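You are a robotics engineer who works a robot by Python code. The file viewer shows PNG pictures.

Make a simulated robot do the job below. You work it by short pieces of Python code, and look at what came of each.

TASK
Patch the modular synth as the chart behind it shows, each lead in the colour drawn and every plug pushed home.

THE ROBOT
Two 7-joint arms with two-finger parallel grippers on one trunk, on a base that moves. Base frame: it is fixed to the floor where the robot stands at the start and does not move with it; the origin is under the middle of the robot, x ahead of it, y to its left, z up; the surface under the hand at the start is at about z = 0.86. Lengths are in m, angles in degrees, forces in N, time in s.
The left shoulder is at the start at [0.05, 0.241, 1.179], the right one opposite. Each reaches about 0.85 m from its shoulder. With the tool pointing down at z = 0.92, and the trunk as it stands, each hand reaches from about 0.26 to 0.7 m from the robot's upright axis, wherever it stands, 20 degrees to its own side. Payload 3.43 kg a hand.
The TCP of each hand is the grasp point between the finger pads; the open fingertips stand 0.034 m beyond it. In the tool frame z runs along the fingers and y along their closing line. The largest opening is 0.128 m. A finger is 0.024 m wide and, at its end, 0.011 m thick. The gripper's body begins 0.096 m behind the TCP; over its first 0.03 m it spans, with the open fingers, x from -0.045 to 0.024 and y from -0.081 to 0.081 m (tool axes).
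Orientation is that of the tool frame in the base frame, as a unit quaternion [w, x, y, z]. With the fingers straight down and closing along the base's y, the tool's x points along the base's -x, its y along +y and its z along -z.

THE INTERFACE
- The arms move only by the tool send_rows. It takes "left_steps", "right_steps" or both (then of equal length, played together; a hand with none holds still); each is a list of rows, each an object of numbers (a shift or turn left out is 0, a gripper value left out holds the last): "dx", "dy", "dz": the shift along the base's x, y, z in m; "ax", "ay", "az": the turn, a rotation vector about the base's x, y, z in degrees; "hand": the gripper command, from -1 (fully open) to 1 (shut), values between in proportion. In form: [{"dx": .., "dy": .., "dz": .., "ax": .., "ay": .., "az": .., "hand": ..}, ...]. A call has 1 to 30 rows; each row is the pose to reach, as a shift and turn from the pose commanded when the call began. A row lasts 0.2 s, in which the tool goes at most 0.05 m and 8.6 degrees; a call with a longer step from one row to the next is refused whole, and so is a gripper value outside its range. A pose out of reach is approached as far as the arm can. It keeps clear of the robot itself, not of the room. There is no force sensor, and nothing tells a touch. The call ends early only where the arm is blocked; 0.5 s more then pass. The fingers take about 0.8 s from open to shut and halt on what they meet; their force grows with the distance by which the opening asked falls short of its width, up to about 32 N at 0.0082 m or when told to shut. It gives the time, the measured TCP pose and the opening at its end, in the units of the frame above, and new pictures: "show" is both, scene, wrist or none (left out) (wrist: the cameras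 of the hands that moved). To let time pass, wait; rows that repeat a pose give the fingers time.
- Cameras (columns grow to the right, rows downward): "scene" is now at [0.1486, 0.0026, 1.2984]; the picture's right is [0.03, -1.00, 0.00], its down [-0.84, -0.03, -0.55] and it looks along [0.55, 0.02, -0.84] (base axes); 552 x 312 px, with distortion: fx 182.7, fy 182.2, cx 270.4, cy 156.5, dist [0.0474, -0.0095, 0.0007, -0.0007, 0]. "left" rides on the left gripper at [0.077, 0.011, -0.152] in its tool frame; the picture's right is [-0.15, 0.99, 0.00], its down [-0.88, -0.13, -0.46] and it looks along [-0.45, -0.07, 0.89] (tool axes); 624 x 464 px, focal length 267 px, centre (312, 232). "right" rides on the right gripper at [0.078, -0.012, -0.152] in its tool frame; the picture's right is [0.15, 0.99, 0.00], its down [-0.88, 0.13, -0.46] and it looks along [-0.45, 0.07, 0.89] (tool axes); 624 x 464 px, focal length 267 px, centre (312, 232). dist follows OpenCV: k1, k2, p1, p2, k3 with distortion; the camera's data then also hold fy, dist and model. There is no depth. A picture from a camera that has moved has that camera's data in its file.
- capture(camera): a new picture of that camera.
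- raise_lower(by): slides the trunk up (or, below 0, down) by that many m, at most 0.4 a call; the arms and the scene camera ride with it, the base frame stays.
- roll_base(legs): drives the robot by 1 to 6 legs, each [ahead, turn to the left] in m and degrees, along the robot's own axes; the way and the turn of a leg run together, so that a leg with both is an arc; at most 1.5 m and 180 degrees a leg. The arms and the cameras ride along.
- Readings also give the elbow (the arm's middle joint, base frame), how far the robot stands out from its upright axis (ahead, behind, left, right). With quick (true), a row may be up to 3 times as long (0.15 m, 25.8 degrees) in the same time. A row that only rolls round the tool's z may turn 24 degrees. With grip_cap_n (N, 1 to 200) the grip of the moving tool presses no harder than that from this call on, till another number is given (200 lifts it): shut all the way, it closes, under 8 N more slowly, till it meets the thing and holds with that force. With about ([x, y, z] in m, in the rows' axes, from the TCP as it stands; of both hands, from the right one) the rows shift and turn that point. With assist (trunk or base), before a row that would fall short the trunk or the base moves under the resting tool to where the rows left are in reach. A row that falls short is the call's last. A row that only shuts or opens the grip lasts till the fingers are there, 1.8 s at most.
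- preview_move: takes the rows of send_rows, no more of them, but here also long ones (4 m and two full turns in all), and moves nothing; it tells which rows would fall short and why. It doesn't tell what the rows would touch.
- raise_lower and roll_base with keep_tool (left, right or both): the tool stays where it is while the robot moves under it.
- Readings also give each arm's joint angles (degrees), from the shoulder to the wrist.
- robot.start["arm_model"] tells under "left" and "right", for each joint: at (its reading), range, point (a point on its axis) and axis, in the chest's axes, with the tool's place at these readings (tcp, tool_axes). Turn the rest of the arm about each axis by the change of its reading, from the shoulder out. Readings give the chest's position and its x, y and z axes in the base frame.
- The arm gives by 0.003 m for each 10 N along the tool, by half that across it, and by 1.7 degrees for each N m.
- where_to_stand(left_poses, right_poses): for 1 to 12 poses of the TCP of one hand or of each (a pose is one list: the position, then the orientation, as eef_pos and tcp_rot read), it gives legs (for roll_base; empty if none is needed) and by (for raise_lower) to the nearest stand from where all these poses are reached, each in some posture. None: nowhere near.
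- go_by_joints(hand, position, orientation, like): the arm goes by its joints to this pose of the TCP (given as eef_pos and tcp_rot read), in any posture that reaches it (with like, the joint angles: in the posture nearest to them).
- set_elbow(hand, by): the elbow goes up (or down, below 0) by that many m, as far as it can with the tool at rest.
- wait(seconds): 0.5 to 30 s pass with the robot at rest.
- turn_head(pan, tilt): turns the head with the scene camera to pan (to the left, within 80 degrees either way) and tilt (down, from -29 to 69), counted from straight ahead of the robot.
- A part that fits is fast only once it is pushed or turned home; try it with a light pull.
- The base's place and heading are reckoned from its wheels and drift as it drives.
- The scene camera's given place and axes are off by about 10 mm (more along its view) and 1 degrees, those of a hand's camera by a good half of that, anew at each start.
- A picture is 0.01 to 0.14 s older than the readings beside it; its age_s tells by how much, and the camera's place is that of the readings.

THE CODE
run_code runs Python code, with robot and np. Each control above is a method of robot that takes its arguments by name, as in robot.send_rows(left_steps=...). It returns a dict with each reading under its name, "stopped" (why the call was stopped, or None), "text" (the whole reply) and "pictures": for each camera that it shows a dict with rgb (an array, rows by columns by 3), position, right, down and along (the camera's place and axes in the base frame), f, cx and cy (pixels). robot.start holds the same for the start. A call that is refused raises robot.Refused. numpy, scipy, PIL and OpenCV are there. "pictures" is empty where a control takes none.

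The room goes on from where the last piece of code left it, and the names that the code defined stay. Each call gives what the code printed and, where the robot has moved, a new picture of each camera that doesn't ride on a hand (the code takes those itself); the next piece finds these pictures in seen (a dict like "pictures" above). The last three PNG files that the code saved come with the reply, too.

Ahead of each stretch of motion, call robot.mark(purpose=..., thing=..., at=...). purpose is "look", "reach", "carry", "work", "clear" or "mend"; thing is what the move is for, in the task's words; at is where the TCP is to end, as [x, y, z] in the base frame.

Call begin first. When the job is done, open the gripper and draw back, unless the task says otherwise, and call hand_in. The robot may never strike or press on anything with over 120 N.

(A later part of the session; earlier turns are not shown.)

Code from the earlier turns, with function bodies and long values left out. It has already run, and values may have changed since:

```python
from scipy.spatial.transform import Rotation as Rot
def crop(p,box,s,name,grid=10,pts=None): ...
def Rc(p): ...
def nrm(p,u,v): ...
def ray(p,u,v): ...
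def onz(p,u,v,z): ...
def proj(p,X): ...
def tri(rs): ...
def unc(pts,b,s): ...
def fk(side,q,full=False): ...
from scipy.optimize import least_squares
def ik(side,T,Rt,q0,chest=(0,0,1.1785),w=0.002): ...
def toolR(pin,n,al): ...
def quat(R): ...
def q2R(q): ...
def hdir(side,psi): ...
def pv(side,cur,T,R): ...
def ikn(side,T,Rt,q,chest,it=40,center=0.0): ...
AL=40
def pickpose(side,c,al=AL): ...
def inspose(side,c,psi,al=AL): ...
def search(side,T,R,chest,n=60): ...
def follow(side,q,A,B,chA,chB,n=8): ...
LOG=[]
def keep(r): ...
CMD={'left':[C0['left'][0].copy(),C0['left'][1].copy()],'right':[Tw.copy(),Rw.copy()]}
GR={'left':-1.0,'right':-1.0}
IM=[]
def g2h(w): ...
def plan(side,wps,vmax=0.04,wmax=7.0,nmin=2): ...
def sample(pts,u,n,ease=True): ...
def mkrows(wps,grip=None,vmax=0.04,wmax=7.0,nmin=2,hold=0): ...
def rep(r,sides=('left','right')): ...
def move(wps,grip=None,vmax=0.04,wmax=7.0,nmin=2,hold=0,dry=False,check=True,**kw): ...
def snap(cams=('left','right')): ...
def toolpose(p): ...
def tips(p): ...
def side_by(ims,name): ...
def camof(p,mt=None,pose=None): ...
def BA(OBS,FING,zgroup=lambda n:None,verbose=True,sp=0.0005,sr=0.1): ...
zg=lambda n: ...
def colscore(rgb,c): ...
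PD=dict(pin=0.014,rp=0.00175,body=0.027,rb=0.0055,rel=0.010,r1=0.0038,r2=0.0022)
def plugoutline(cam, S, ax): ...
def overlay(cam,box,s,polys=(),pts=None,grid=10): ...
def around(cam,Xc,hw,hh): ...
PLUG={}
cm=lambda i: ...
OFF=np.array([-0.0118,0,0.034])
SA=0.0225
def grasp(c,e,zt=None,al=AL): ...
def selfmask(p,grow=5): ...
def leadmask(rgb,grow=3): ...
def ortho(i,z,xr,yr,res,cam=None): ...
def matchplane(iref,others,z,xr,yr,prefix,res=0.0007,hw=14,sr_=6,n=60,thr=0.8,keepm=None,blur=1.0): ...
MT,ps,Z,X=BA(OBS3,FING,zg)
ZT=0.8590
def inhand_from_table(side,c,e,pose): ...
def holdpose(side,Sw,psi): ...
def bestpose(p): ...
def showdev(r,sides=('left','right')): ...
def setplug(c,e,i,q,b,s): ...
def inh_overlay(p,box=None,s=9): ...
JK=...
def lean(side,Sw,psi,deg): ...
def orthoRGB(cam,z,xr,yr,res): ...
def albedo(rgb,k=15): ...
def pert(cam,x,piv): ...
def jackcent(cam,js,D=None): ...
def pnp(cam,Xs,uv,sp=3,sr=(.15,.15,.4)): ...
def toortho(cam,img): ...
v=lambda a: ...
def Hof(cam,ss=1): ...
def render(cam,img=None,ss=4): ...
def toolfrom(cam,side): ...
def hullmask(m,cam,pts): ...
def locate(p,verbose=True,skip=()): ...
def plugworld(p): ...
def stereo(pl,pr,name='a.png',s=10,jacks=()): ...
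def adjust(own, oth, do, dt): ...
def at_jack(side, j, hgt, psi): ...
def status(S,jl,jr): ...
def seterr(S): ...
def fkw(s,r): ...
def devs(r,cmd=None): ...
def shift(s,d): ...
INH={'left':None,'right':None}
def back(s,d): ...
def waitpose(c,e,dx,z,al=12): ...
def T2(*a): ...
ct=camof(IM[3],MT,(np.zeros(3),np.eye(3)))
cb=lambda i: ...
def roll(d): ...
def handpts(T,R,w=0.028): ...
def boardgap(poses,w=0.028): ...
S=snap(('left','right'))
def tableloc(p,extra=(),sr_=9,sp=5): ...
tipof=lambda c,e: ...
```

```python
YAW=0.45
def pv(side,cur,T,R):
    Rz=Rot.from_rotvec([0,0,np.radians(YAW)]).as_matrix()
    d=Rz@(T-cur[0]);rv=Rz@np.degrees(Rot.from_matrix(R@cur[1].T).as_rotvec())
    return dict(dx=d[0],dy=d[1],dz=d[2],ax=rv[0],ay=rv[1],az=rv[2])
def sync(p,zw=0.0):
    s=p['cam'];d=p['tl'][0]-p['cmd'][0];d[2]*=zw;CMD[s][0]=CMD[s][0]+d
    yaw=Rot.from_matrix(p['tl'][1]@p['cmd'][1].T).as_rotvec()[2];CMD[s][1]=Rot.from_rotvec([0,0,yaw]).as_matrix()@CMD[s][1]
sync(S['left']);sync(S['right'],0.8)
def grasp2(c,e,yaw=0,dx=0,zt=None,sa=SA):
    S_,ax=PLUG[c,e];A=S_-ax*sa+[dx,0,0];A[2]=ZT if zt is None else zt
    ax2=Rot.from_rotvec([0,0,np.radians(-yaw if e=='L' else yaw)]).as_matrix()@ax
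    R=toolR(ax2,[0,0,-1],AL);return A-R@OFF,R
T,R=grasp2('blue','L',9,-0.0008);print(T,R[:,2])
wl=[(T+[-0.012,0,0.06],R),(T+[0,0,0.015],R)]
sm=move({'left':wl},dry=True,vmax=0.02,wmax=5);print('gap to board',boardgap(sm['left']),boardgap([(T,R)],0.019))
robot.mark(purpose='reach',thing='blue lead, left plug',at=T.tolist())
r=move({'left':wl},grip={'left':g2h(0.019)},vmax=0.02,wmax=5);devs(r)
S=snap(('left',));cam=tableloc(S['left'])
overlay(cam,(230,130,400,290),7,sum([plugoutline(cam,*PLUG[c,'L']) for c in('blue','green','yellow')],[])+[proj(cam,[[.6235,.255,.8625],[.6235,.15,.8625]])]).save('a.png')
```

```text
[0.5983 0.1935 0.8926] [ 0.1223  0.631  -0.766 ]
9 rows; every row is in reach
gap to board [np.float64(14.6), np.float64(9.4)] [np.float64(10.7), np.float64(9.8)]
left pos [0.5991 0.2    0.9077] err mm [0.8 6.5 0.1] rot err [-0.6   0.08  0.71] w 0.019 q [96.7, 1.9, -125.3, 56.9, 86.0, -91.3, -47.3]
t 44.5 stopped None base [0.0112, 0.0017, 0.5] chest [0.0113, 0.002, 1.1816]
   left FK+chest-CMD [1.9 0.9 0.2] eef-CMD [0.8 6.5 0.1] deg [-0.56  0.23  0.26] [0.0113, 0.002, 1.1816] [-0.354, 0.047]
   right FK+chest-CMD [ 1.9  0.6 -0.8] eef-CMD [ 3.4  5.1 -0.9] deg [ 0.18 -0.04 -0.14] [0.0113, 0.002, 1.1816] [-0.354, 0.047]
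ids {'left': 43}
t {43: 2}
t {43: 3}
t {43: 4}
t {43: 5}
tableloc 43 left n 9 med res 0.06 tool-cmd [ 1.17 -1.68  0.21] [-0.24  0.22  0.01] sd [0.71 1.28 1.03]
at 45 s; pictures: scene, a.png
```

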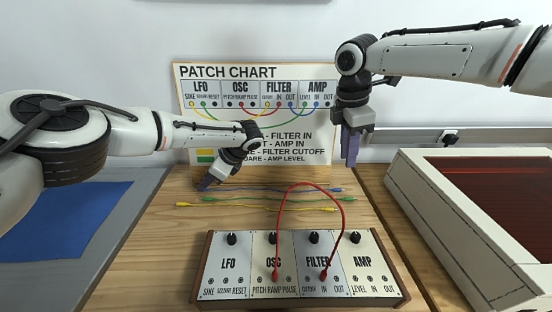

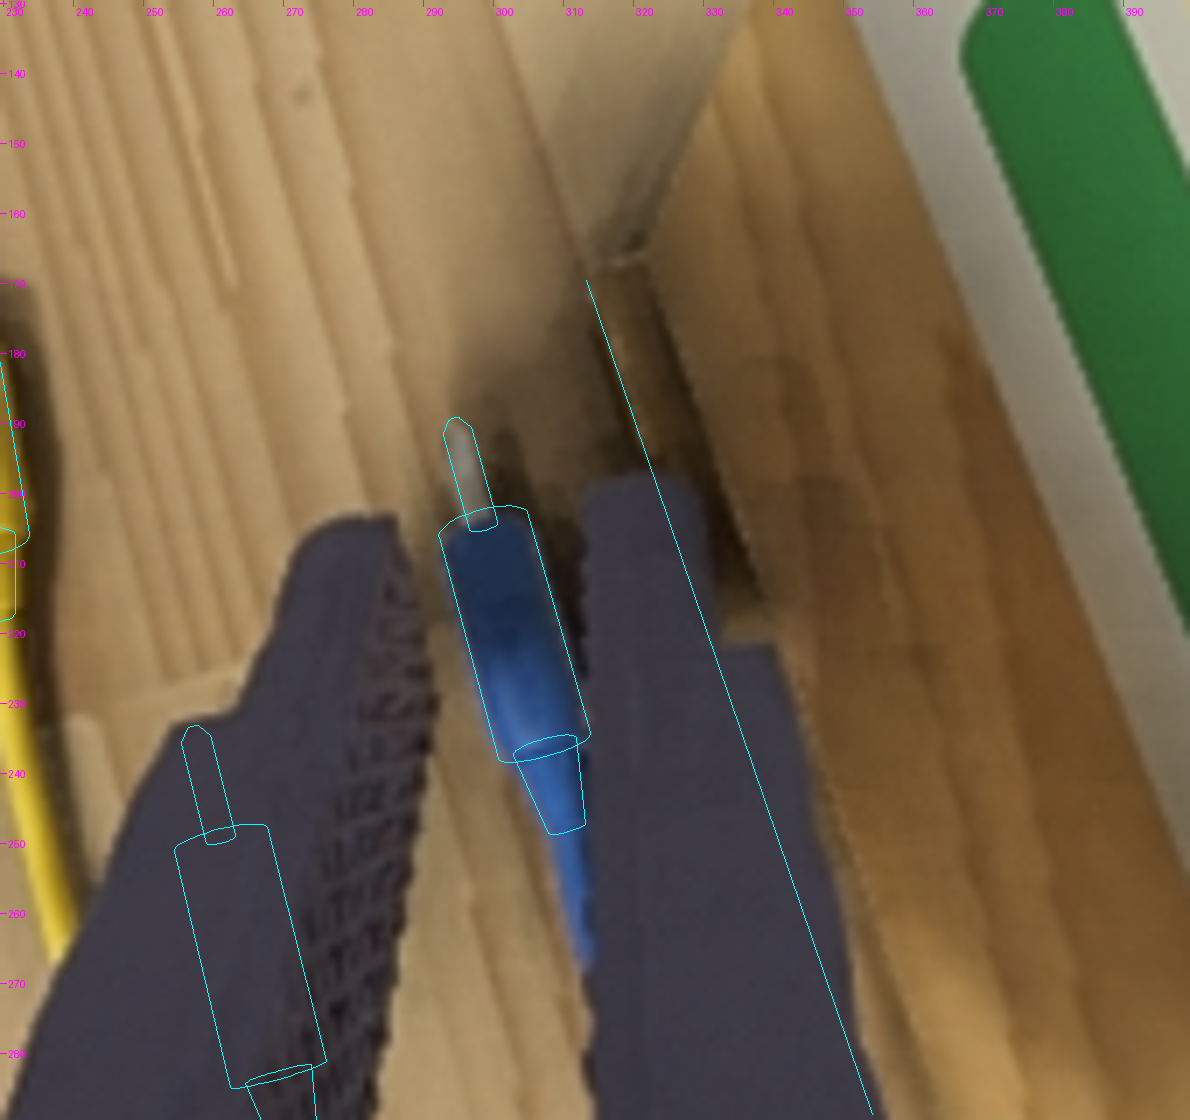

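```python
sync(S['left'])
T,R=grasp2('blue','L',9,-0.0008,zt=0.8586);T=T+[0,-0.0003,0]
r=move({'left':[(T+[0,0,0.010],R),(T,R)]},vmax=0.006);devs(r)
Sa=snap(('left',));cam=camof(Sa['left'])
overlay(cam,(255,165,355,265),8,plugoutline(cam,*PLUG['blue','L'])).save('a.png')
```

```text
left pos [0.5967 0.1997 0.8948] err mm [-1.6  6.5  2.6] rot err [-0.48 -0.01  0.67] w 0.019 q [95.2, 1.9, -125.6, 56.9, 85.0, -90.4, -46.3]
t 45.5 stopped None base [0.0112, 0.0017, 0.5] chest [0.0111, 0.0019, 1.1817]
   left FK+chest-CMD [-0.1  2.1  1.6] eef-CMD [-1.6  6.5  2.6] deg [-0.46  0.07  0.22] [0.0111, 0.0019, 1.1817] [-0.354, 0.047]
   right FK+chest-CMD [ 1.7  0.5 -0.7] eef-CMD [ 3.2  4.9 -0.8] deg [ 0.18 -0.04 -0.14] [0.0111, 0.0019, 1.1817] [-0.354, 0.047]
ids {'left': 44}
at 46 s; pictures: scene, a.png
```

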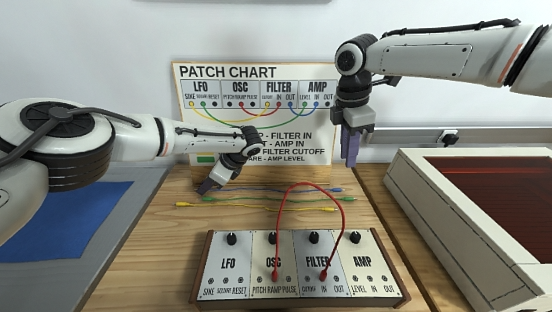

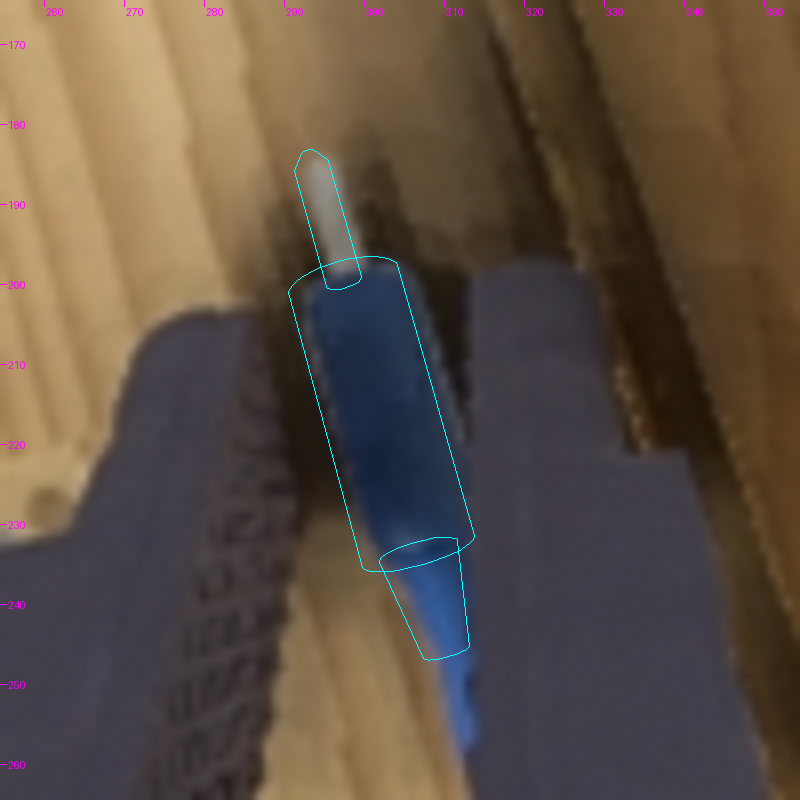

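```python
def settle_close(s,d):
    d=np.array(d,float);row={k:float(v) for k,v in pv(s,CMD[s],CMD[s][0]+d,CMD[s][1]).items()}
    r=keep(robot.send_rows(**{s+'_steps':[row,dict(row,hand=1.0)]}));CMD[s][0]=CMD[s][0]+d;GR[s]=1.0;rep(r,[s]);devs(r);return r
NOM=(np.array([0.0090,0,0.0450]),np.array([np.cos(np.radians(AL)),0,np.sin(np.radians(AL))]))
r=settle_close('left',[0.0004,-0.0008,-0.0008])
INH['left']=(NOM[0].copy(),NOM[1].copy())
Sb=snap(('left',));inh_overlay(Sb['left']).save('a.png')
```

```text
left pos [0.5964 0.1992 0.8947] err mm [-2.3  6.8  3.3] rot err [-0.3  -0.05  0.75] w 0.01 q [95.1, 1.8, -125.6, 56.8, 84.9, -90.5, -46.2]
t 46.4 stopped None base [0.0112, 0.0017, 0.5] chest [0.0109, 0.0018, 1.1816]
   left FK+chest-CMD [-0.9  2.7  1.9] eef-CMD [-2.3  6.8  3.3] deg [-0.33  0.03  0.29] [0.0109, 0.0018, 1.1816] [-0.354, 0.047]
   right FK+chest-CMD [ 1.5  0.4 -0.8] eef-CMD [ 3.   4.9 -0.8] deg [ 0.18 -0.04 -0.14] [0.0109, 0.0018, 1.1816] [-0.354, 0.047]
ids {'left': 45}
at 46 s; pictures: scene, a.png
```

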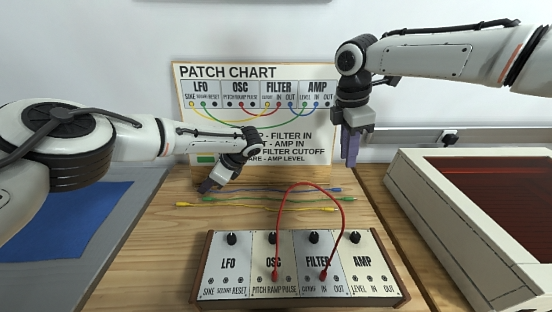

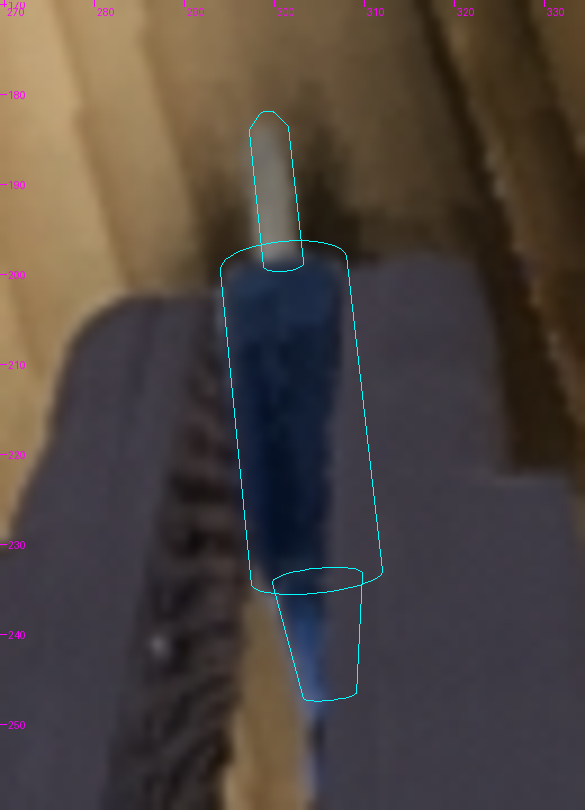

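```python
INH['left']=(NOM[0]-0.0012*NOM[1],NOM[1].copy())
T0,R0=CMD['left'];TL,RL=holdpose('left',[0.57,0.11,0.965],55)
TR,RR=grasp2('blue','R',8)
wl=[(T0+[-0.004,-0.006,0.03],R0),(TL,RL)];wr=[(TR+[-0.008,0,0.06],RR)]
sm=move({'left':wl,'right':wr},dry=True,vmax=0.025,wmax=6);print('gap',boardgap(sm['left'],0.011),boardgap(sm['right']),boardgap([(TR,RR)],0.026))
robot.mark(purpose='carry',thing='blue lead, left plug',at=TL.tolist())
r=move({'left':wl,'right':wr},grip={'right':g2h(0.026)},vmax=0.025,wmax=6);devs(r)
S=snap(('left','right'));cam=tableloc(S['right'])
overlay(cam,(240,130,420,300),7,sum([plugoutline(cam,*PLUG[c,'R']) for c in('blue','green','yellow')],[])+[proj(cam,[[.6235,-.2135,.8625],[.6235,-.15,.8625]])]).save('a.png')
```

```text
19 rows; every row is in reach
gap [np.float64(15.8), np.float64(18.7)] [np.float64(35.7), np.float64(34.5)] [np.float64(12.5), np.float64(12.2)]
left pos [0.5517 0.1385 0.9992] err mm [-1.8  5.  -0.4] rot err [-0.47 -0.12  0.32] w 0.01 q [90.6, 58.8, -96.8, 108.0, 96.5, -33.8, -10.4]
right pos [ 0.5874 -0.2022  0.9525] err mm [ 2.6  4.1 -0.1] rot err [ 0.29 -0.12  0.29] w 0.0261 q [104.3, 5.3, -127.4, 65.1, 91.1, -93.1, -44.4]
t 51.4 stopped None base [0.0112, 0.0017, 0.5] chest [0.011, 0.0007, 1.1843]
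   left FK+chest-CMD [-1.   0.8  1.8] eef-CMD [-1.8  5.  -0.4] deg [-0.49 -0.23 -0.05] [0.011, 0.0007, 1.1843] [-0.354, 0.047]
   right FK+chest-CMD [-0.4 -0.7  0.3] eef-CMD [ 2.6  4.1 -0.1] deg [ 0.25 -0.04 -0.21] [0.011, 0.0007, 1.1843] [-0.354, 0.047]
ids {'left': 46, 'right': 47}
t {}
t {47: 2}
t {}
t {47: 3}
tableloc 47 right n 3 med res 0.1 tool-cmd [-0.68  0.05 -0.29] [ 0.   -0.03 -0.27] sd [1.13 1.03 0.81]
at 51 s; pictures: scene, a.png
```

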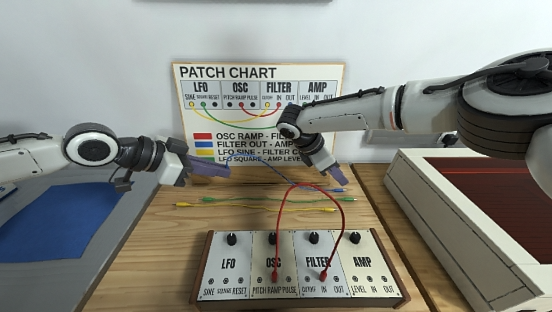

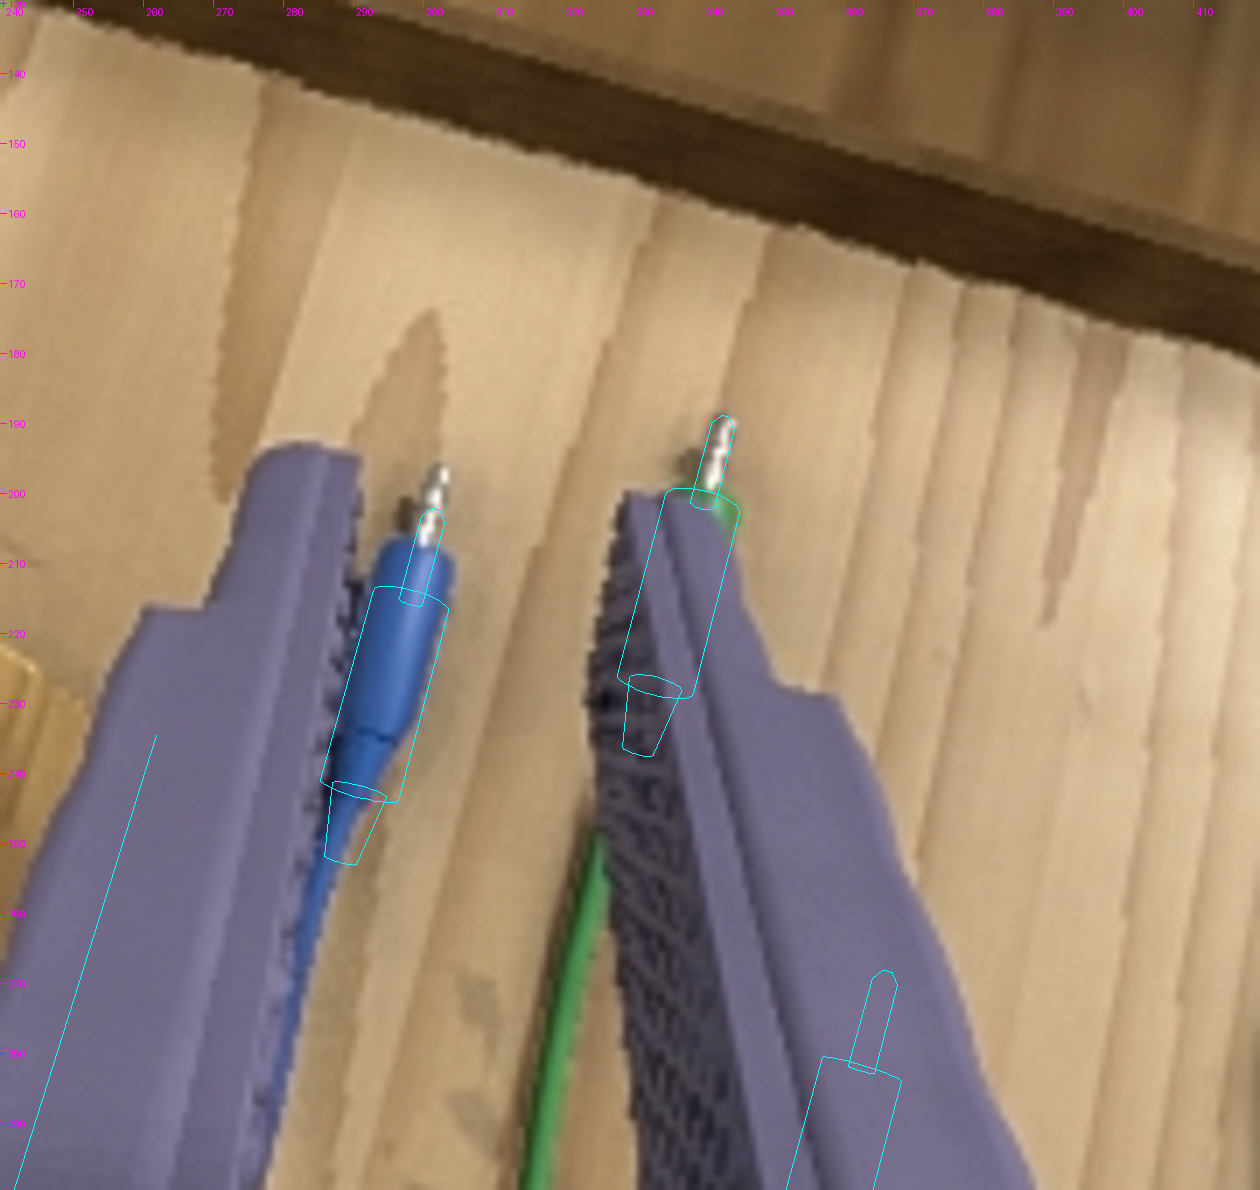

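```python
def setplug(c,e,i,q,b,s,cam=None):
    cam=cam or IM[i].get('loc') or camof(IM[i]);W=np.array([onz(cam,*u,0.864) for u in unc(q,b,s)])
    ax=W[0]-W[-1];ax/=np.linalg.norm(ax);m=W.mean(0);tip=m+ax*((W[0]-m)@ax)
    PLUG[c,e]=(tip-ax*PD['pin'],ax);print(c,e,PLUG[c,e],((tip-W)@ax*1000).round(1),(np.cross(ax,W-tip)[:,2]*1000).round(1))
setplug('blue','R',47,[(444,462),(421,540),(367,736),(347,803)],(240,130),7)
sync(S['right'])
T,R=grasp2('blue','R',8,zt=0.8584,sa=0.023);print(boardgap([(T,R)],0.026))
robot.mark(purpose='reach',thing='blue lead, right plug',at=T.tolist())
r=move({'right':[(T+[0,0,0.02],R),(T,R)]},vmax=0.016);devs(r)
Sa=snap(('right',));cam=camof(Sa['right'])
overlay(cam,(255,160,365,270),8,plugoutline(cam,*PLUG['blue','R'])).save('a.png')
```

```text
blue R (array([ 0.5958, -0.2487,  0.864 ]), array([-0.0001, -1.    ,  0.    ])) [ 0.  12.2 41.7 51.5] [ 0.   0.1 -0.1  0. ]
[np.float64(10.2), np.float64(11.0)]
right pos [ 0.5969 -0.2078  0.8944] err mm [2.9 5.2 2.4] rot err [ 0.06 -0.12  0.68] w 0.0261 q [95.2, 3.9, -126.8, 57.8, 85.4, -90.1, -44.9]
t 52.8 stopped None base [0.0112, 0.0017, 0.5] chest [0.0112, 0.0017, 1.1859]
   left FK+chest-CMD [-1.4  1.3  0.4] eef-CMD [-2.   5.8  0.5] deg [-0.49 -0.14 -0.11] [0.0112, 0.0017, 1.1859] [-0.354, 0.047]
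   right FK+chest-CMD [1.6 1.  1.5] eef-CMD [2.9 5.2 2.4] deg [ 0.03 -0.12  0.26] [0.0112, 0.0017, 1.1859] [-0.354, 0.047]
ids {'right': 48}
at 53 s; pictures: scene, a.png
```

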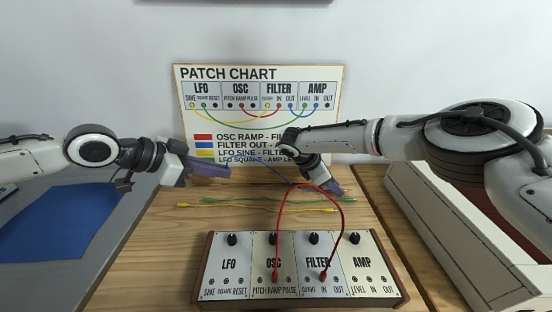

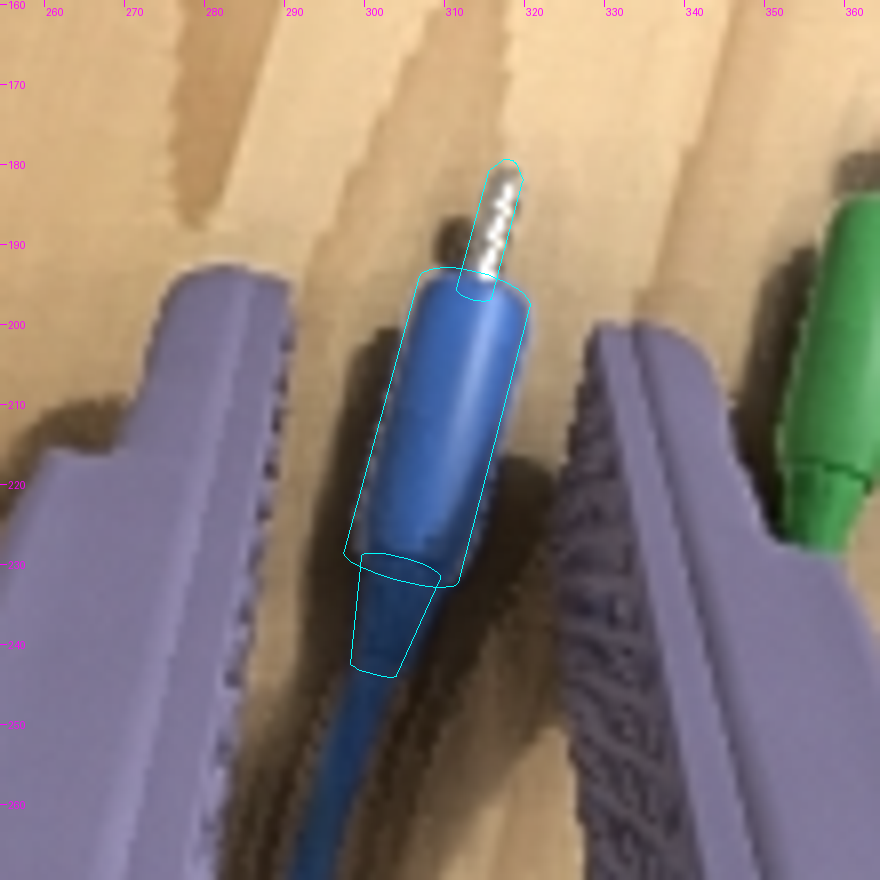

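```python
r=keep(robot.send_rows(right_steps=[{'hand':1.0}]));GR['right']=1.0;rep(r,['right'])
INH['right']=(NOM[0].copy(),NOM[1].copy())
Sb=snap(('right','left','scene'));side_by([inh_overlay(Sb['left']),inh_overlay(Sb['right'])],'a.png')
sc=Sb['scene']
print('arch top',tri([ray(IM[40],292,123),ray(sc,303,183)]),'right bulge',tri([ray(IM[40],314.3,146),ray(sc,343.5,213)]))
ARCH=[np.array([0.335,y,z]) for y,z in((-.012,.96),(-.015,1.03),(-.03,1.1),(-.06,1.125),(-.1,1.1),(-.12,1.05),(-.105,.96))]
wl=[holdpose('left',[0.50,-0.11,1.16],35)];T0,R0=CMD['right'];wr=[(T0+[-0.004,0.006,0.03],R0),holdpose('right',[0.50,-0.22,1.16],45)]
sm=move({'left':wl,'right':wr},dry=True,vmax=0.028,wmax=6);print('gap',boardgap(sm['left'],0.011),boardgap(sm['right'],0.011))
for a,b in list(zip(sm['left'],sm['right']))[::2]:
    A=np.vstack(handpts(*a));B=np.vstack(handpts(*b));print(a[0],b[0],'hands',np.linalg.norm(A[:,None]-B[None],axis=2).min().round(3),'plugs',np.linalg.norm(a[0]+a[1]@INH['left'][0]-b[0]-b[1]@INH['right'][0]).round(3),'R min y',B[:,1].min().round(3),B[B[:,1].argmin(),2].round(3))
```

```text
right pos [ 0.5969 -0.208   0.892 ] err mm [ 2.9  5.  -0. ] rot err [-0.07 -0.2   0.71] w 0.0103 q [95.2, 3.8, -126.8, 57.8, 85.4, -90.3, -44.8]
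t 53.6 stopped None base [0.0112, 0.0017, 0.5] chest [0.0115, 0.0016, 1.1857]
ids {'right': 49, 'left': 50, 'scene': 51}
arch top (array([ 0.3958, -0.0528,  1.1183]), [np.float64(0.0029176100652046322), np.float64(0.002917610065204615)]) right bulge (array([ 0.3785, -0.1209,  1.0609]), [np.float64(0.0032117048949785623), np.float64(0.003211704894978572)])
20 rows; every row is in reach
gap [np.float64(119.6), np.float64(79.7)] [np.float64(15.9), np.float64(23.8)]
[0.5513 0.1268 1.0053] [ 0.5922 -0.2094  0.9072] hands 0.134 plugs 0.362 R min y -0.244 0.889
[0.5431 0.1026 1.0261] [ 0.584  -0.2071  0.9514] hands 0.144 plugs 0.328 R min y -0.238 0.928
[0.5348 0.0784 1.0469] [ 0.5748 -0.2073  0.9925] hands 0.16 plugs 0.297 R min y -0.248 1.166
[0.5266 0.0542 1.0677] [ 0.5647 -0.208   1.0318] hands 0.161 plugs 0.265 R min y -0.279 1.196
[0.5184 0.03   1.0885] [ 0.5536 -0.2095  1.0689] hands 0.163 plugs 0.234 R min y -0.307 1.217
[0.5102 0.0057 1.1093] [ 0.5415 -0.2121  1.1028] hands 0.154 plugs 0.205 R min y -0.335 1.27
[ 0.502  -0.0185  1.1301] [ 0.5283 -0.2161  1.1331] hands 0.129 plugs 0.178 R min y -0.361 1.273
[ 0.4938 -0.0427  1.1509] [ 0.514  -0.2217  1.159 ] hands 0.104 plugs 0.153 R min y -0.383 1.268
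[ 0.4855 -0.0669  1.1717] [ 0.4984 -0.2293  1.1797] hands 0.083 plugs 0.131 R min y -0.399 1.334
[ 0.4781 -0.0887  1.1905] [ 0.4832 -0.2381  1.1935] hands 0.068 plugs 0.113 R min y -0.422 1.315
at 54 s; pictures: scene, a.png
```

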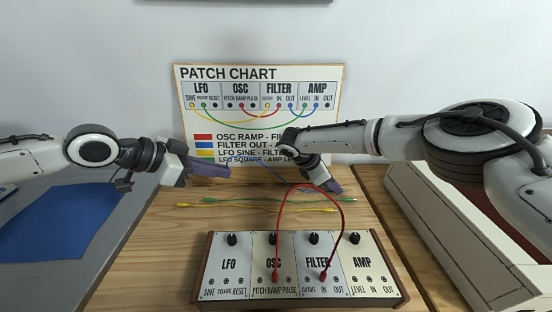

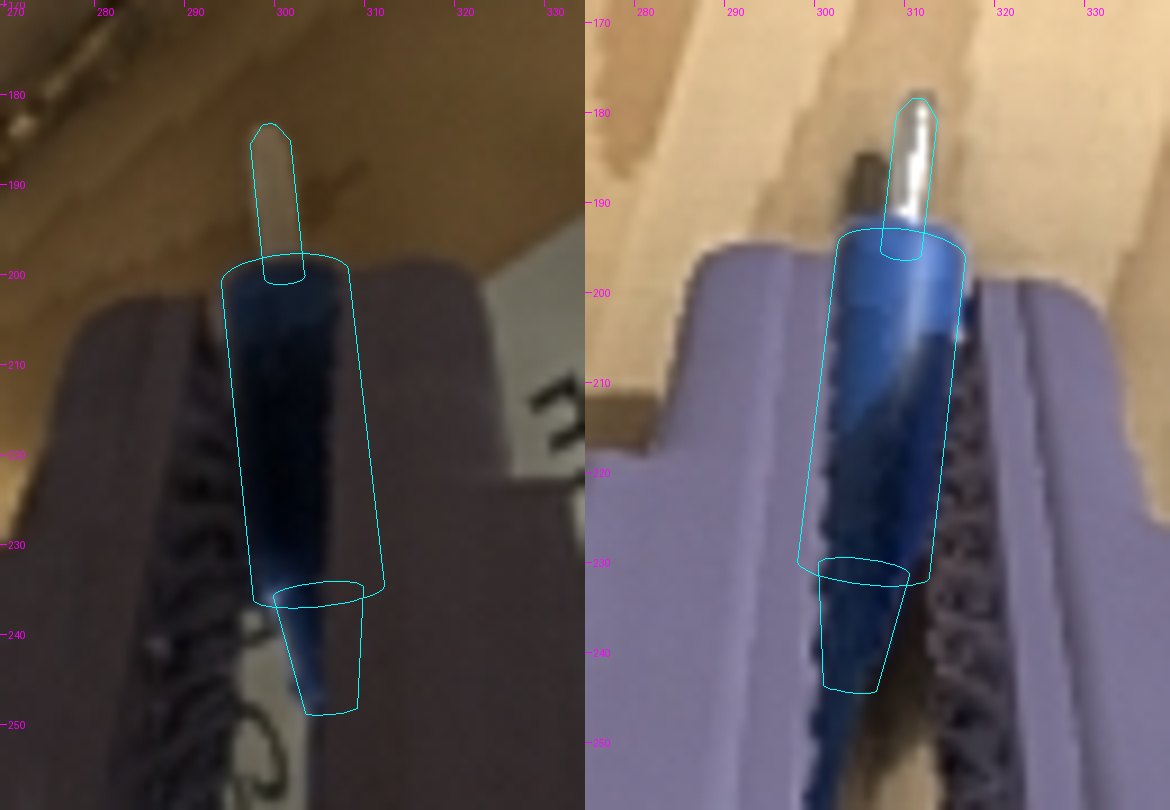

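```python
INH['right']=(NOM[0]+0.0008*NOM[1],NOM[1].copy())
robot.mark(purpose='carry',thing='blue lead',at=(wr[-1][0]-[0.21,0,0]).tolist())
r=move({'left':wl,'right':wr},vmax=0.028,wmax=6);devs(r);print(r['left_elbow'],r['right_elbow'])
def roll(d):
    b0=np.array(LOG[-1]['chest position']);r=keep(robot.roll_base(legs=[[d,0]]));db=np.array(r['chest position'])-b0;db[2]=0
    for s in CMD: CMD[s][0]=CMD[s][0]+db
    rep(r);print(db,r['chest axes']);return r
r=roll(-0.21)
S=snap(('left','right','scene'))
side_by([crop(S['left'],(0,0,624,400),1,None,0),crop(S['right'],(0,0,624,400),1,None,0)],'b.png')
for s in('left','right'):locate(S[s])
stereo(S['left'],S['right'])
```

```text
left pos [ 0.4774 -0.0878  1.1958] err mm [0.9 5.7 1.2] rot err [-0.25 -0.26  0.39] w 0.01 q [118.5, 17.1, -87.0, 109.1, 74.3, -67.0, 67.0]
right pos [ 0.4815 -0.2354  1.1982] err mm [1.8 4.9 2.4] rot err [ 0.03 -0.01  0.33] w 0.0103 q [122.5, 77.5, -93.2, 116.0, 112.0, -62.1, -2.7]
t 58.5 stopped None base [0.0112, 0.0017, 0.5] chest [0.0117, 0.0013, 1.1834]
   left FK+chest-CMD [-0.1  3.4  1. ] eef-CMD [0.9 5.7 1.2] deg [-0.15 -0.31 -0.17] [0.0117, 0.0013, 1.1834] [-0.354, 0.047]
   right FK+chest-CMD [0.8 0.7 1.6] eef-CMD [1.8 4.9 2.4] deg [ 0.06 -0.1  -0.23] [0.0117, 0.0013, 1.1834] [-0.354, 0.047]
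[0.3236, 0.3168, 1.3265] [0.1397, -0.5379, 1.2297]
left pos [ 0.264  -0.0853  1.1969] err mm [ 0.5 10.1  2.3] rot err [-0.23 -0.22  0.66] w 0.01 q [118.4, 17.1, -86.9, 109.1, 74.3, -67.0, 67.0]
right pos [ 0.2707 -0.2331  1.1974] err mm [4.  9.1 1.6] rot err [ 0.1  -0.42  0.54] w 0.0103 q [122.4, 77.7, -93.2, 116.3, 111.9, -61.9, -2.7]
t 60.5 stopped None base [-0.1989, -0.0021, 0.6] chest [-0.2013, -0.0006, 1.1834]
[-0.213  -0.0019  0.    ] [[0.9999, 0.0141, 0.0004], [-0.0141, 0.9999, 0.0], [-0.0004, 0.0, 1.0]]
ids {'left': 52, 'right': 53, 'scene': 54}
loc 52 left tool-cmd mm [-0.68  4.94 -0.77] deg [-0.21 -0.41 -0.06] ncc 0.988 n 4523
loc 53 right tool-cmd mm [-0.14  1.93  0.38] deg [ 0.04 -0.21  0.02] ncc 0.98 n 6351
boxes [(281, 171, 321, 243), (355, 199, 395, 271), (288, 165, 328, 237), (202, 202, 242, 274)]
at 61 s; pictures: scene, b.png, a.png
```

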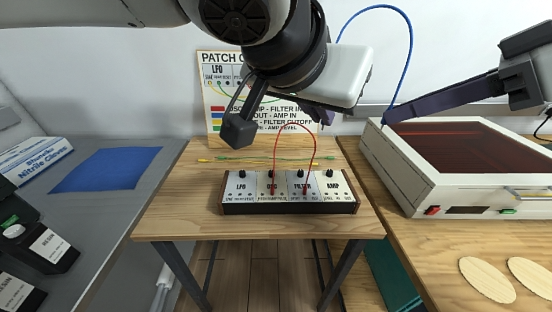

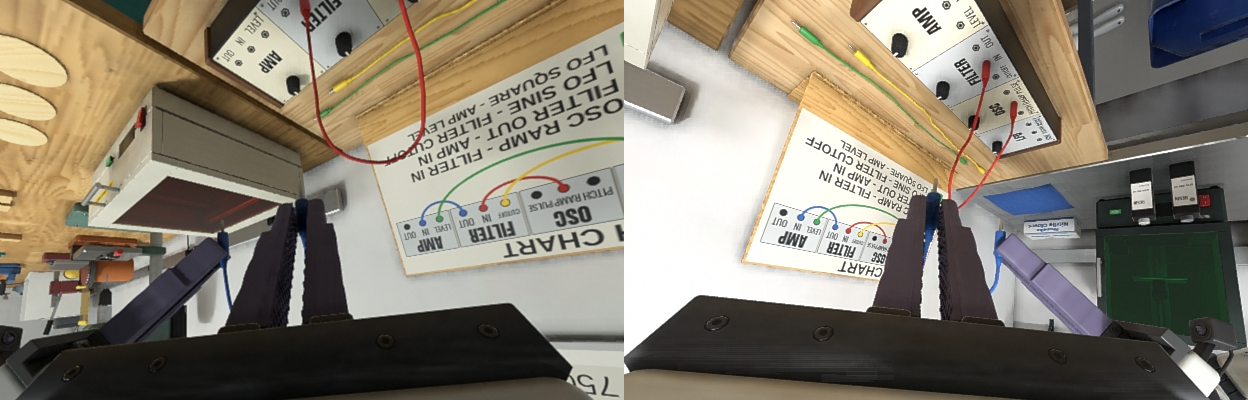

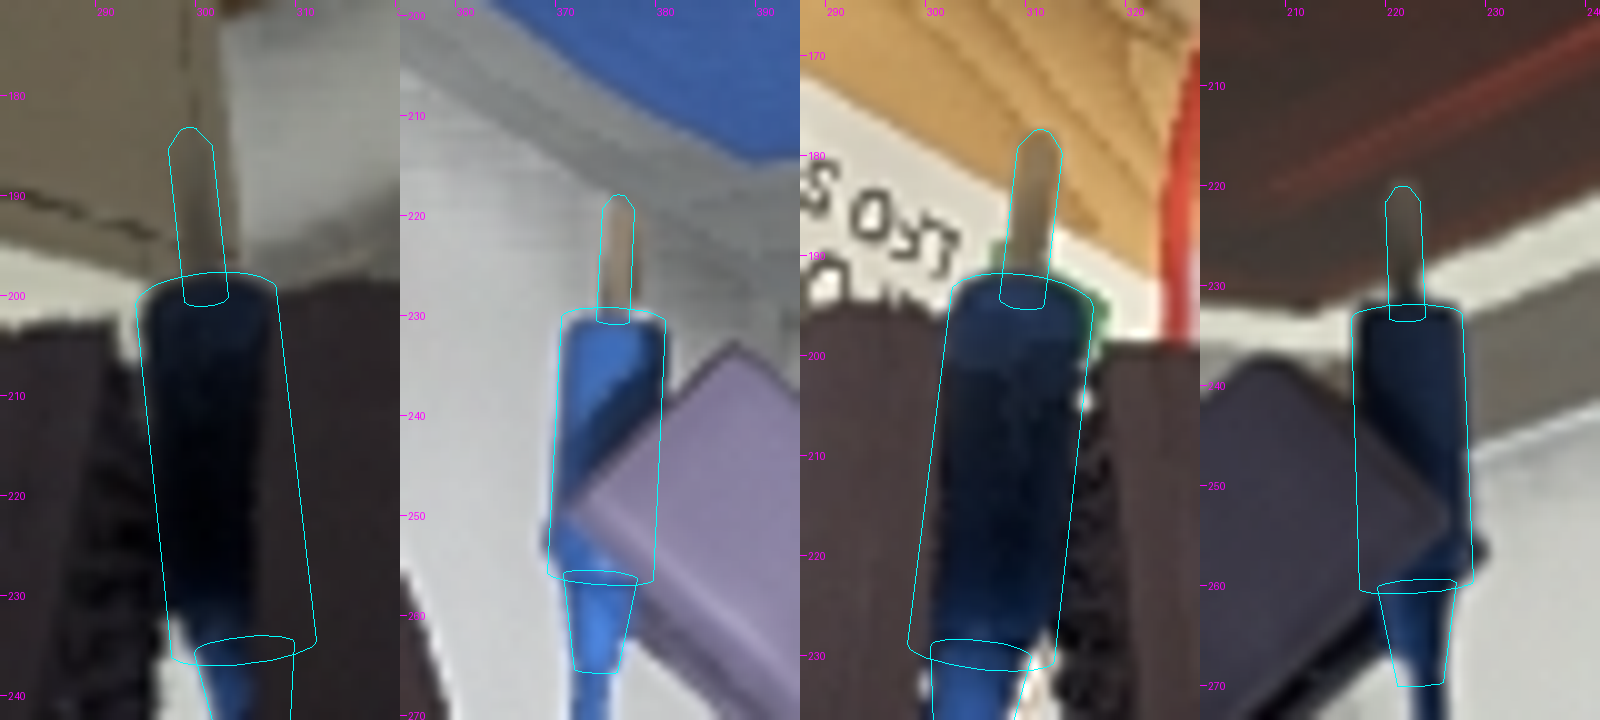

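```python
YAW=0.75
sync(S['left']);sync(S['right'])
ERR={'left':(np.array([0,0,-0.001]),Rot.from_rotvec(np.radians([-0.35,-0.1,0])).as_matrix()),'right':(np.array([0,0,-0.001]),np.eye(3))}
def via(side,j,off,psi):
    T,R=holdpose(side,JK[j]+off,psi);return T-ERR[side][0],ERR[side][1].T@R
wl=[via('left',9,[-0.028,-0.003,0.075],14),at_jack('left',9,0.021,12)];wr=[via('right',11,[-0.022,-0.012,0.075],50),at_jack('right',11,0.021,50)]
sm=move({'left':wl,'right':wr},dry=True,vmax=0.025,wmax=5)
for a,b in list(zip(sm['left'],sm['right']))[::2]:
    A=np.vstack(handpts(*a,0.011));B=np.vstack(handpts(*b,0.011));print(a[0],b[0],'hands',np.linalg.norm(A[:,None]-B[None],axis=2).min().round(3),'R box',np.round(B[(B[:,1]<-.34)&(B[:,2]<1.05)],3).tolist())
```

```text
11 rows; every row is in reach
[ 0.2628 -0.0957  1.1811] [ 0.2667 -0.2402  1.1823] hands 0.077 R box []
[ 0.2634 -0.1118  1.1329] [ 0.2691 -0.2388  1.1344] hands 0.061 R box []
[ 0.2646 -0.1228  1.0865] [ 0.274  -0.2359  1.0881] hands 0.049 R box []
[ 0.2668 -0.1281  1.0414] [ 0.2809 -0.2319  1.0432] hands 0.043 R box []
[ 0.2787 -0.1282  0.998 ] [ 0.2932 -0.225   0.9999] hands 0.037 R box [[0.226, -0.359, 1.044], [0.208, -0.381, 1.009], [0.188, -0.405, 1.035], [0.134, -0.36, 1.035]]
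[ 0.2955 -0.1264  0.9729] [ 0.3055 -0.2184  0.9749] hands 0.034 R box [[0.289, -0.343, 1.029], [0.239, -0.353, 1.019], [0.219, -0.376, 1.045], [0.22, -0.375, 0.984], [0.2, -0.398, 1.01], [0.147, -0.353, 1.01]]
at 61 s; pictures: scene
```

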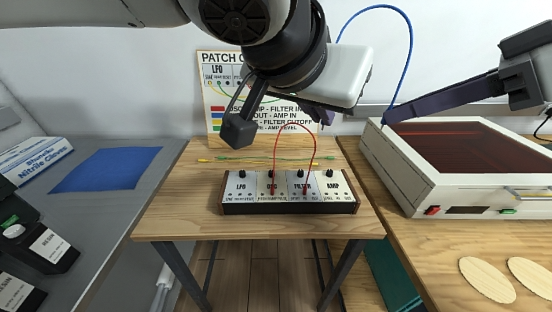

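```python
robot.mark(purpose='carry',thing='blue lead to FILTER OUT and AMP IN',at=wr[-1][0].tolist())
r=move({'left':wl,'right':wr},vmax=0.025,wmax=5);print(r['left_elbow'],r['right_elbow'])
def look(jl,jr,extra=True):
    S=snap(('left','right'))
    for s in('left','right'):locate(S[s])
    status(S,jl,jr);stereo(S['left'],S['right'],jacks=(jl,jr))
    if extra:side_by([crop(S['left'],(130,60,500,330),2,None,0),crop(S['right'],(130,60,500,330),2,None,0)],'b.png')
    return S
S=look(9,11)
```

```text
left pos [ 0.2986 -0.1203  0.9736] err mm [3.1 6.1 0.7] rot err [-0.01 -0.33  0.64] w 0.01 q [100.6, -6.3, -109.8, 97.7, 45.7, -75.1, 105.8]
right pos [ 0.3103 -0.2103  0.976 ] err mm [4.8 8.1 1.1] rot err [ 0.39 -0.34  0.52] w 0.0103 q [96.2, 73.8, -108.3, 114.5, 100.5, -28.8, -18.0]
t 64.1 stopped None base [-0.1994, -0.0022, 0.6] chest [-0.2004, -0.0004, 1.1843]
[0.1493, 0.1946, 1.2366] [-0.0403, -0.533, 1.1903]
ids {'left': 55, 'right': 56}
loc 55 left tool-cmd mm [ 0.37 -0.01 -0.99] deg [ 0.08 -0.47 -0.18] ncc 0.951 n 14873
loc 56 right tool-cmd mm [-0.27  0.27 -0.01] deg [ 0.25 -0.26 -0.17] ncc 0.971 n 4974
left J 9 shoulder mm [ 0.57  0.17 21.14] tip [0.67 0.27 7.15] tilt deg [0.37 0.43]
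right J 11 shoulder mm [-0.04  0.37 22.16] tip [0.02 0.43 8.16] tilt deg [0.26 0.25]
boxes [(281, 171, 321, 243), (326, 187, 366, 259), (288, 165, 328, 237), (210, 188, 250, 260)]
at 64 s; pictures: scene, a.png, b.png
```

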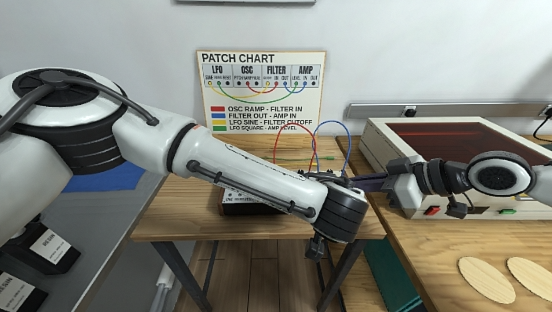

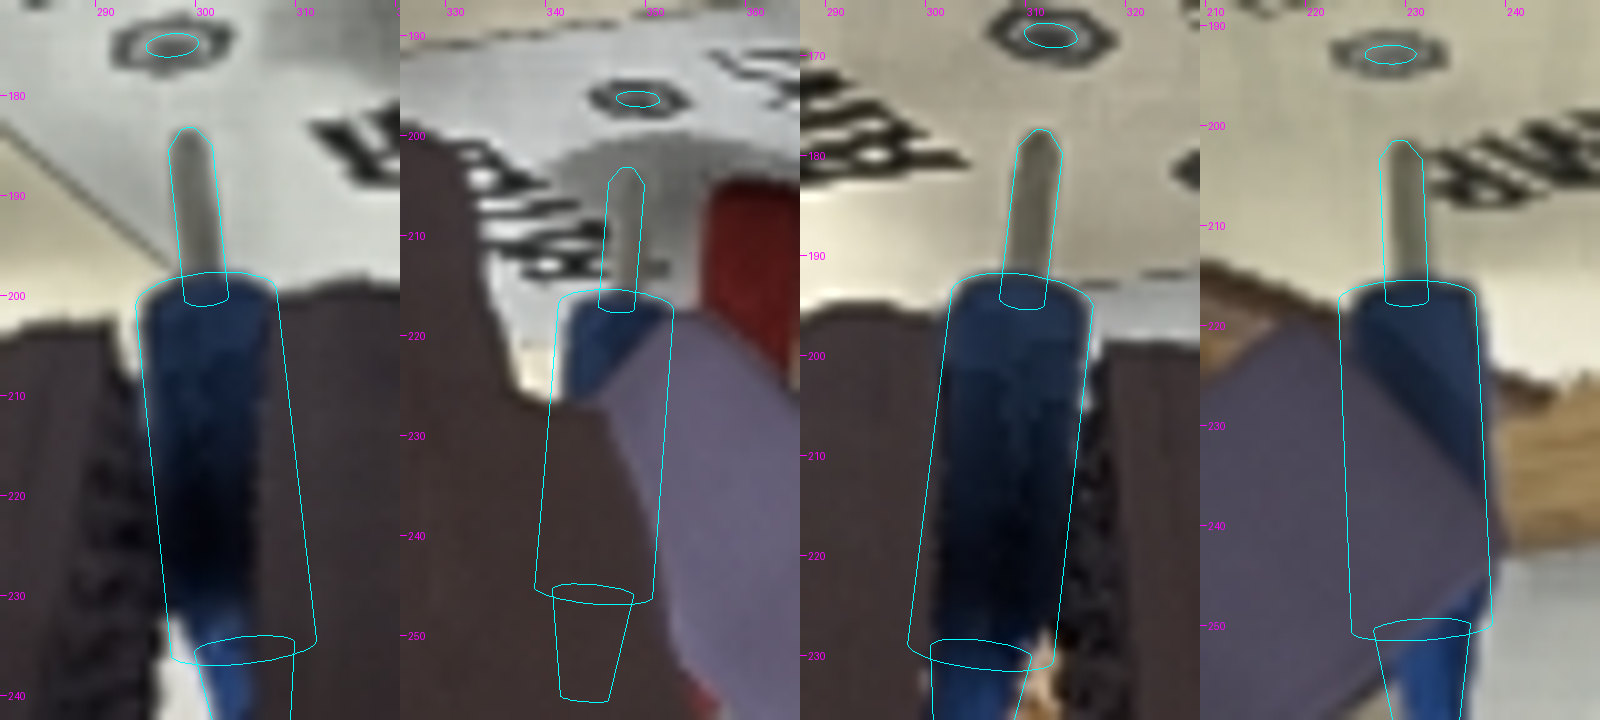

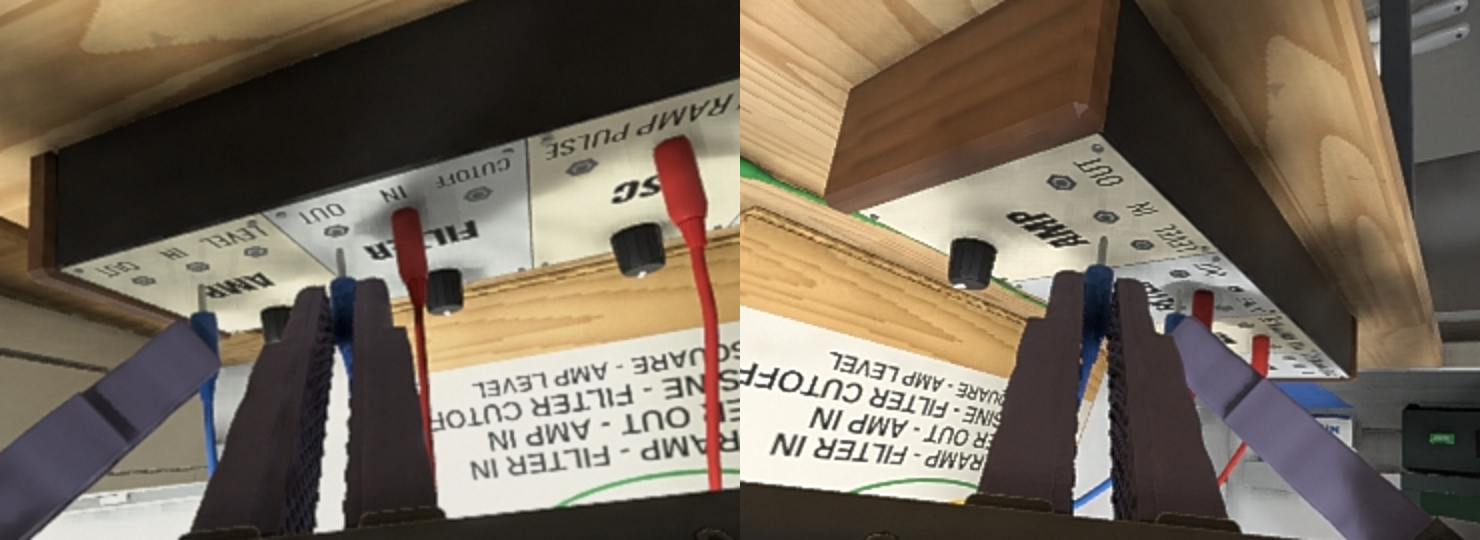

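```python
adjust(S['left'],S['right'],(0.05,None,0),(.55,None,.4));adjust(S['right'],S['left'],(0,None,0),(.55,1.2,-.1))
status(S,9,11);seterr(S)
robot.mark(purpose='work',thing='blue plugs into FILTER OUT and AMP IN',at=at_jack('right',11,0,50)[0].tolist())
r=move({'left':[at_jack('left',9,0.017,12),at_jack('left',9,0.009,12)],'right':[at_jack('right',11,0.017,50),at_jack('right',11,0.009,50)]},vmax=0.003)
S=look(9,11,False)
```

```text
left adj [ 0.19  0.1  -0.58 -0.21 -0.01] (array([0.0083, 0.0001, 0.0437]), array([ 0.7637, -0.0001,  0.6455])) alpha 40.2
right adj [-0.2   0.02  0.54  0.59  0.01] (array([0.0094, 0.    , 0.0461]), array([0.7727, 0.0002, 0.6348])) alpha 39.4
left J 9 shoulder mm [ 0.04  0.38 21.37] tip [0.18 0.47 7.37] tilt deg [0.57 0.38]
right J 11 shoulder mm [ 0.3   0.8  21.97] tip [0.27 0.75 7.97] tilt deg [-0.13 -0.2 ]
left pos [ 0.2992 -0.1218  0.9631] err mm [3.4 4.9 2.3] rot err [-0.21 -0.69  0.95] w 0.01 q [99.1, -6.5, -110.4, 96.9, 44.5, -74.9, 106.8]
right pos [ 0.3095 -0.2127  0.9649] err mm [4.3 6.7 3.1] rot err [ 0.24 -0.18  0.82] w 0.0103 q [94.3, 73.4, -108.3, 113.5, 101.9, -27.5, -20.9]
t 65.6 stopped None base [-0.1959, -0.0018, 0.4] chest [-0.2009, -0.0004, 1.1844]
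ids {'left': 57, 'right': 58}
loc 57 left tool-cmd mm [ 0.61 -0.1   0.62] deg [-0.07 -0.73  0.2 ] ncc 0.947 n 12604
loc 58 right tool-cmd mm [-0.05  0.14  1.85] deg [ 0.16 -0.1   0.17] ncc 0.945 n 3618
left J 9 shoulder mm [ 0.44 -0.01 10.75] tip [ 0.5  -0.04 -3.25] tilt deg [ 0.26 -0.16]
right J 11 shoulder mm [-0.02 -0.07 10.78] tip [-0.06 -0.09 -3.22] tilt deg [-0.15 -0.08]
boxes [(281, 171, 321, 243), (326, 188, 366, 260), (288, 165, 328, 237), (209, 186, 249, 258)]
at 66 s; pictures: scene, a.png
```

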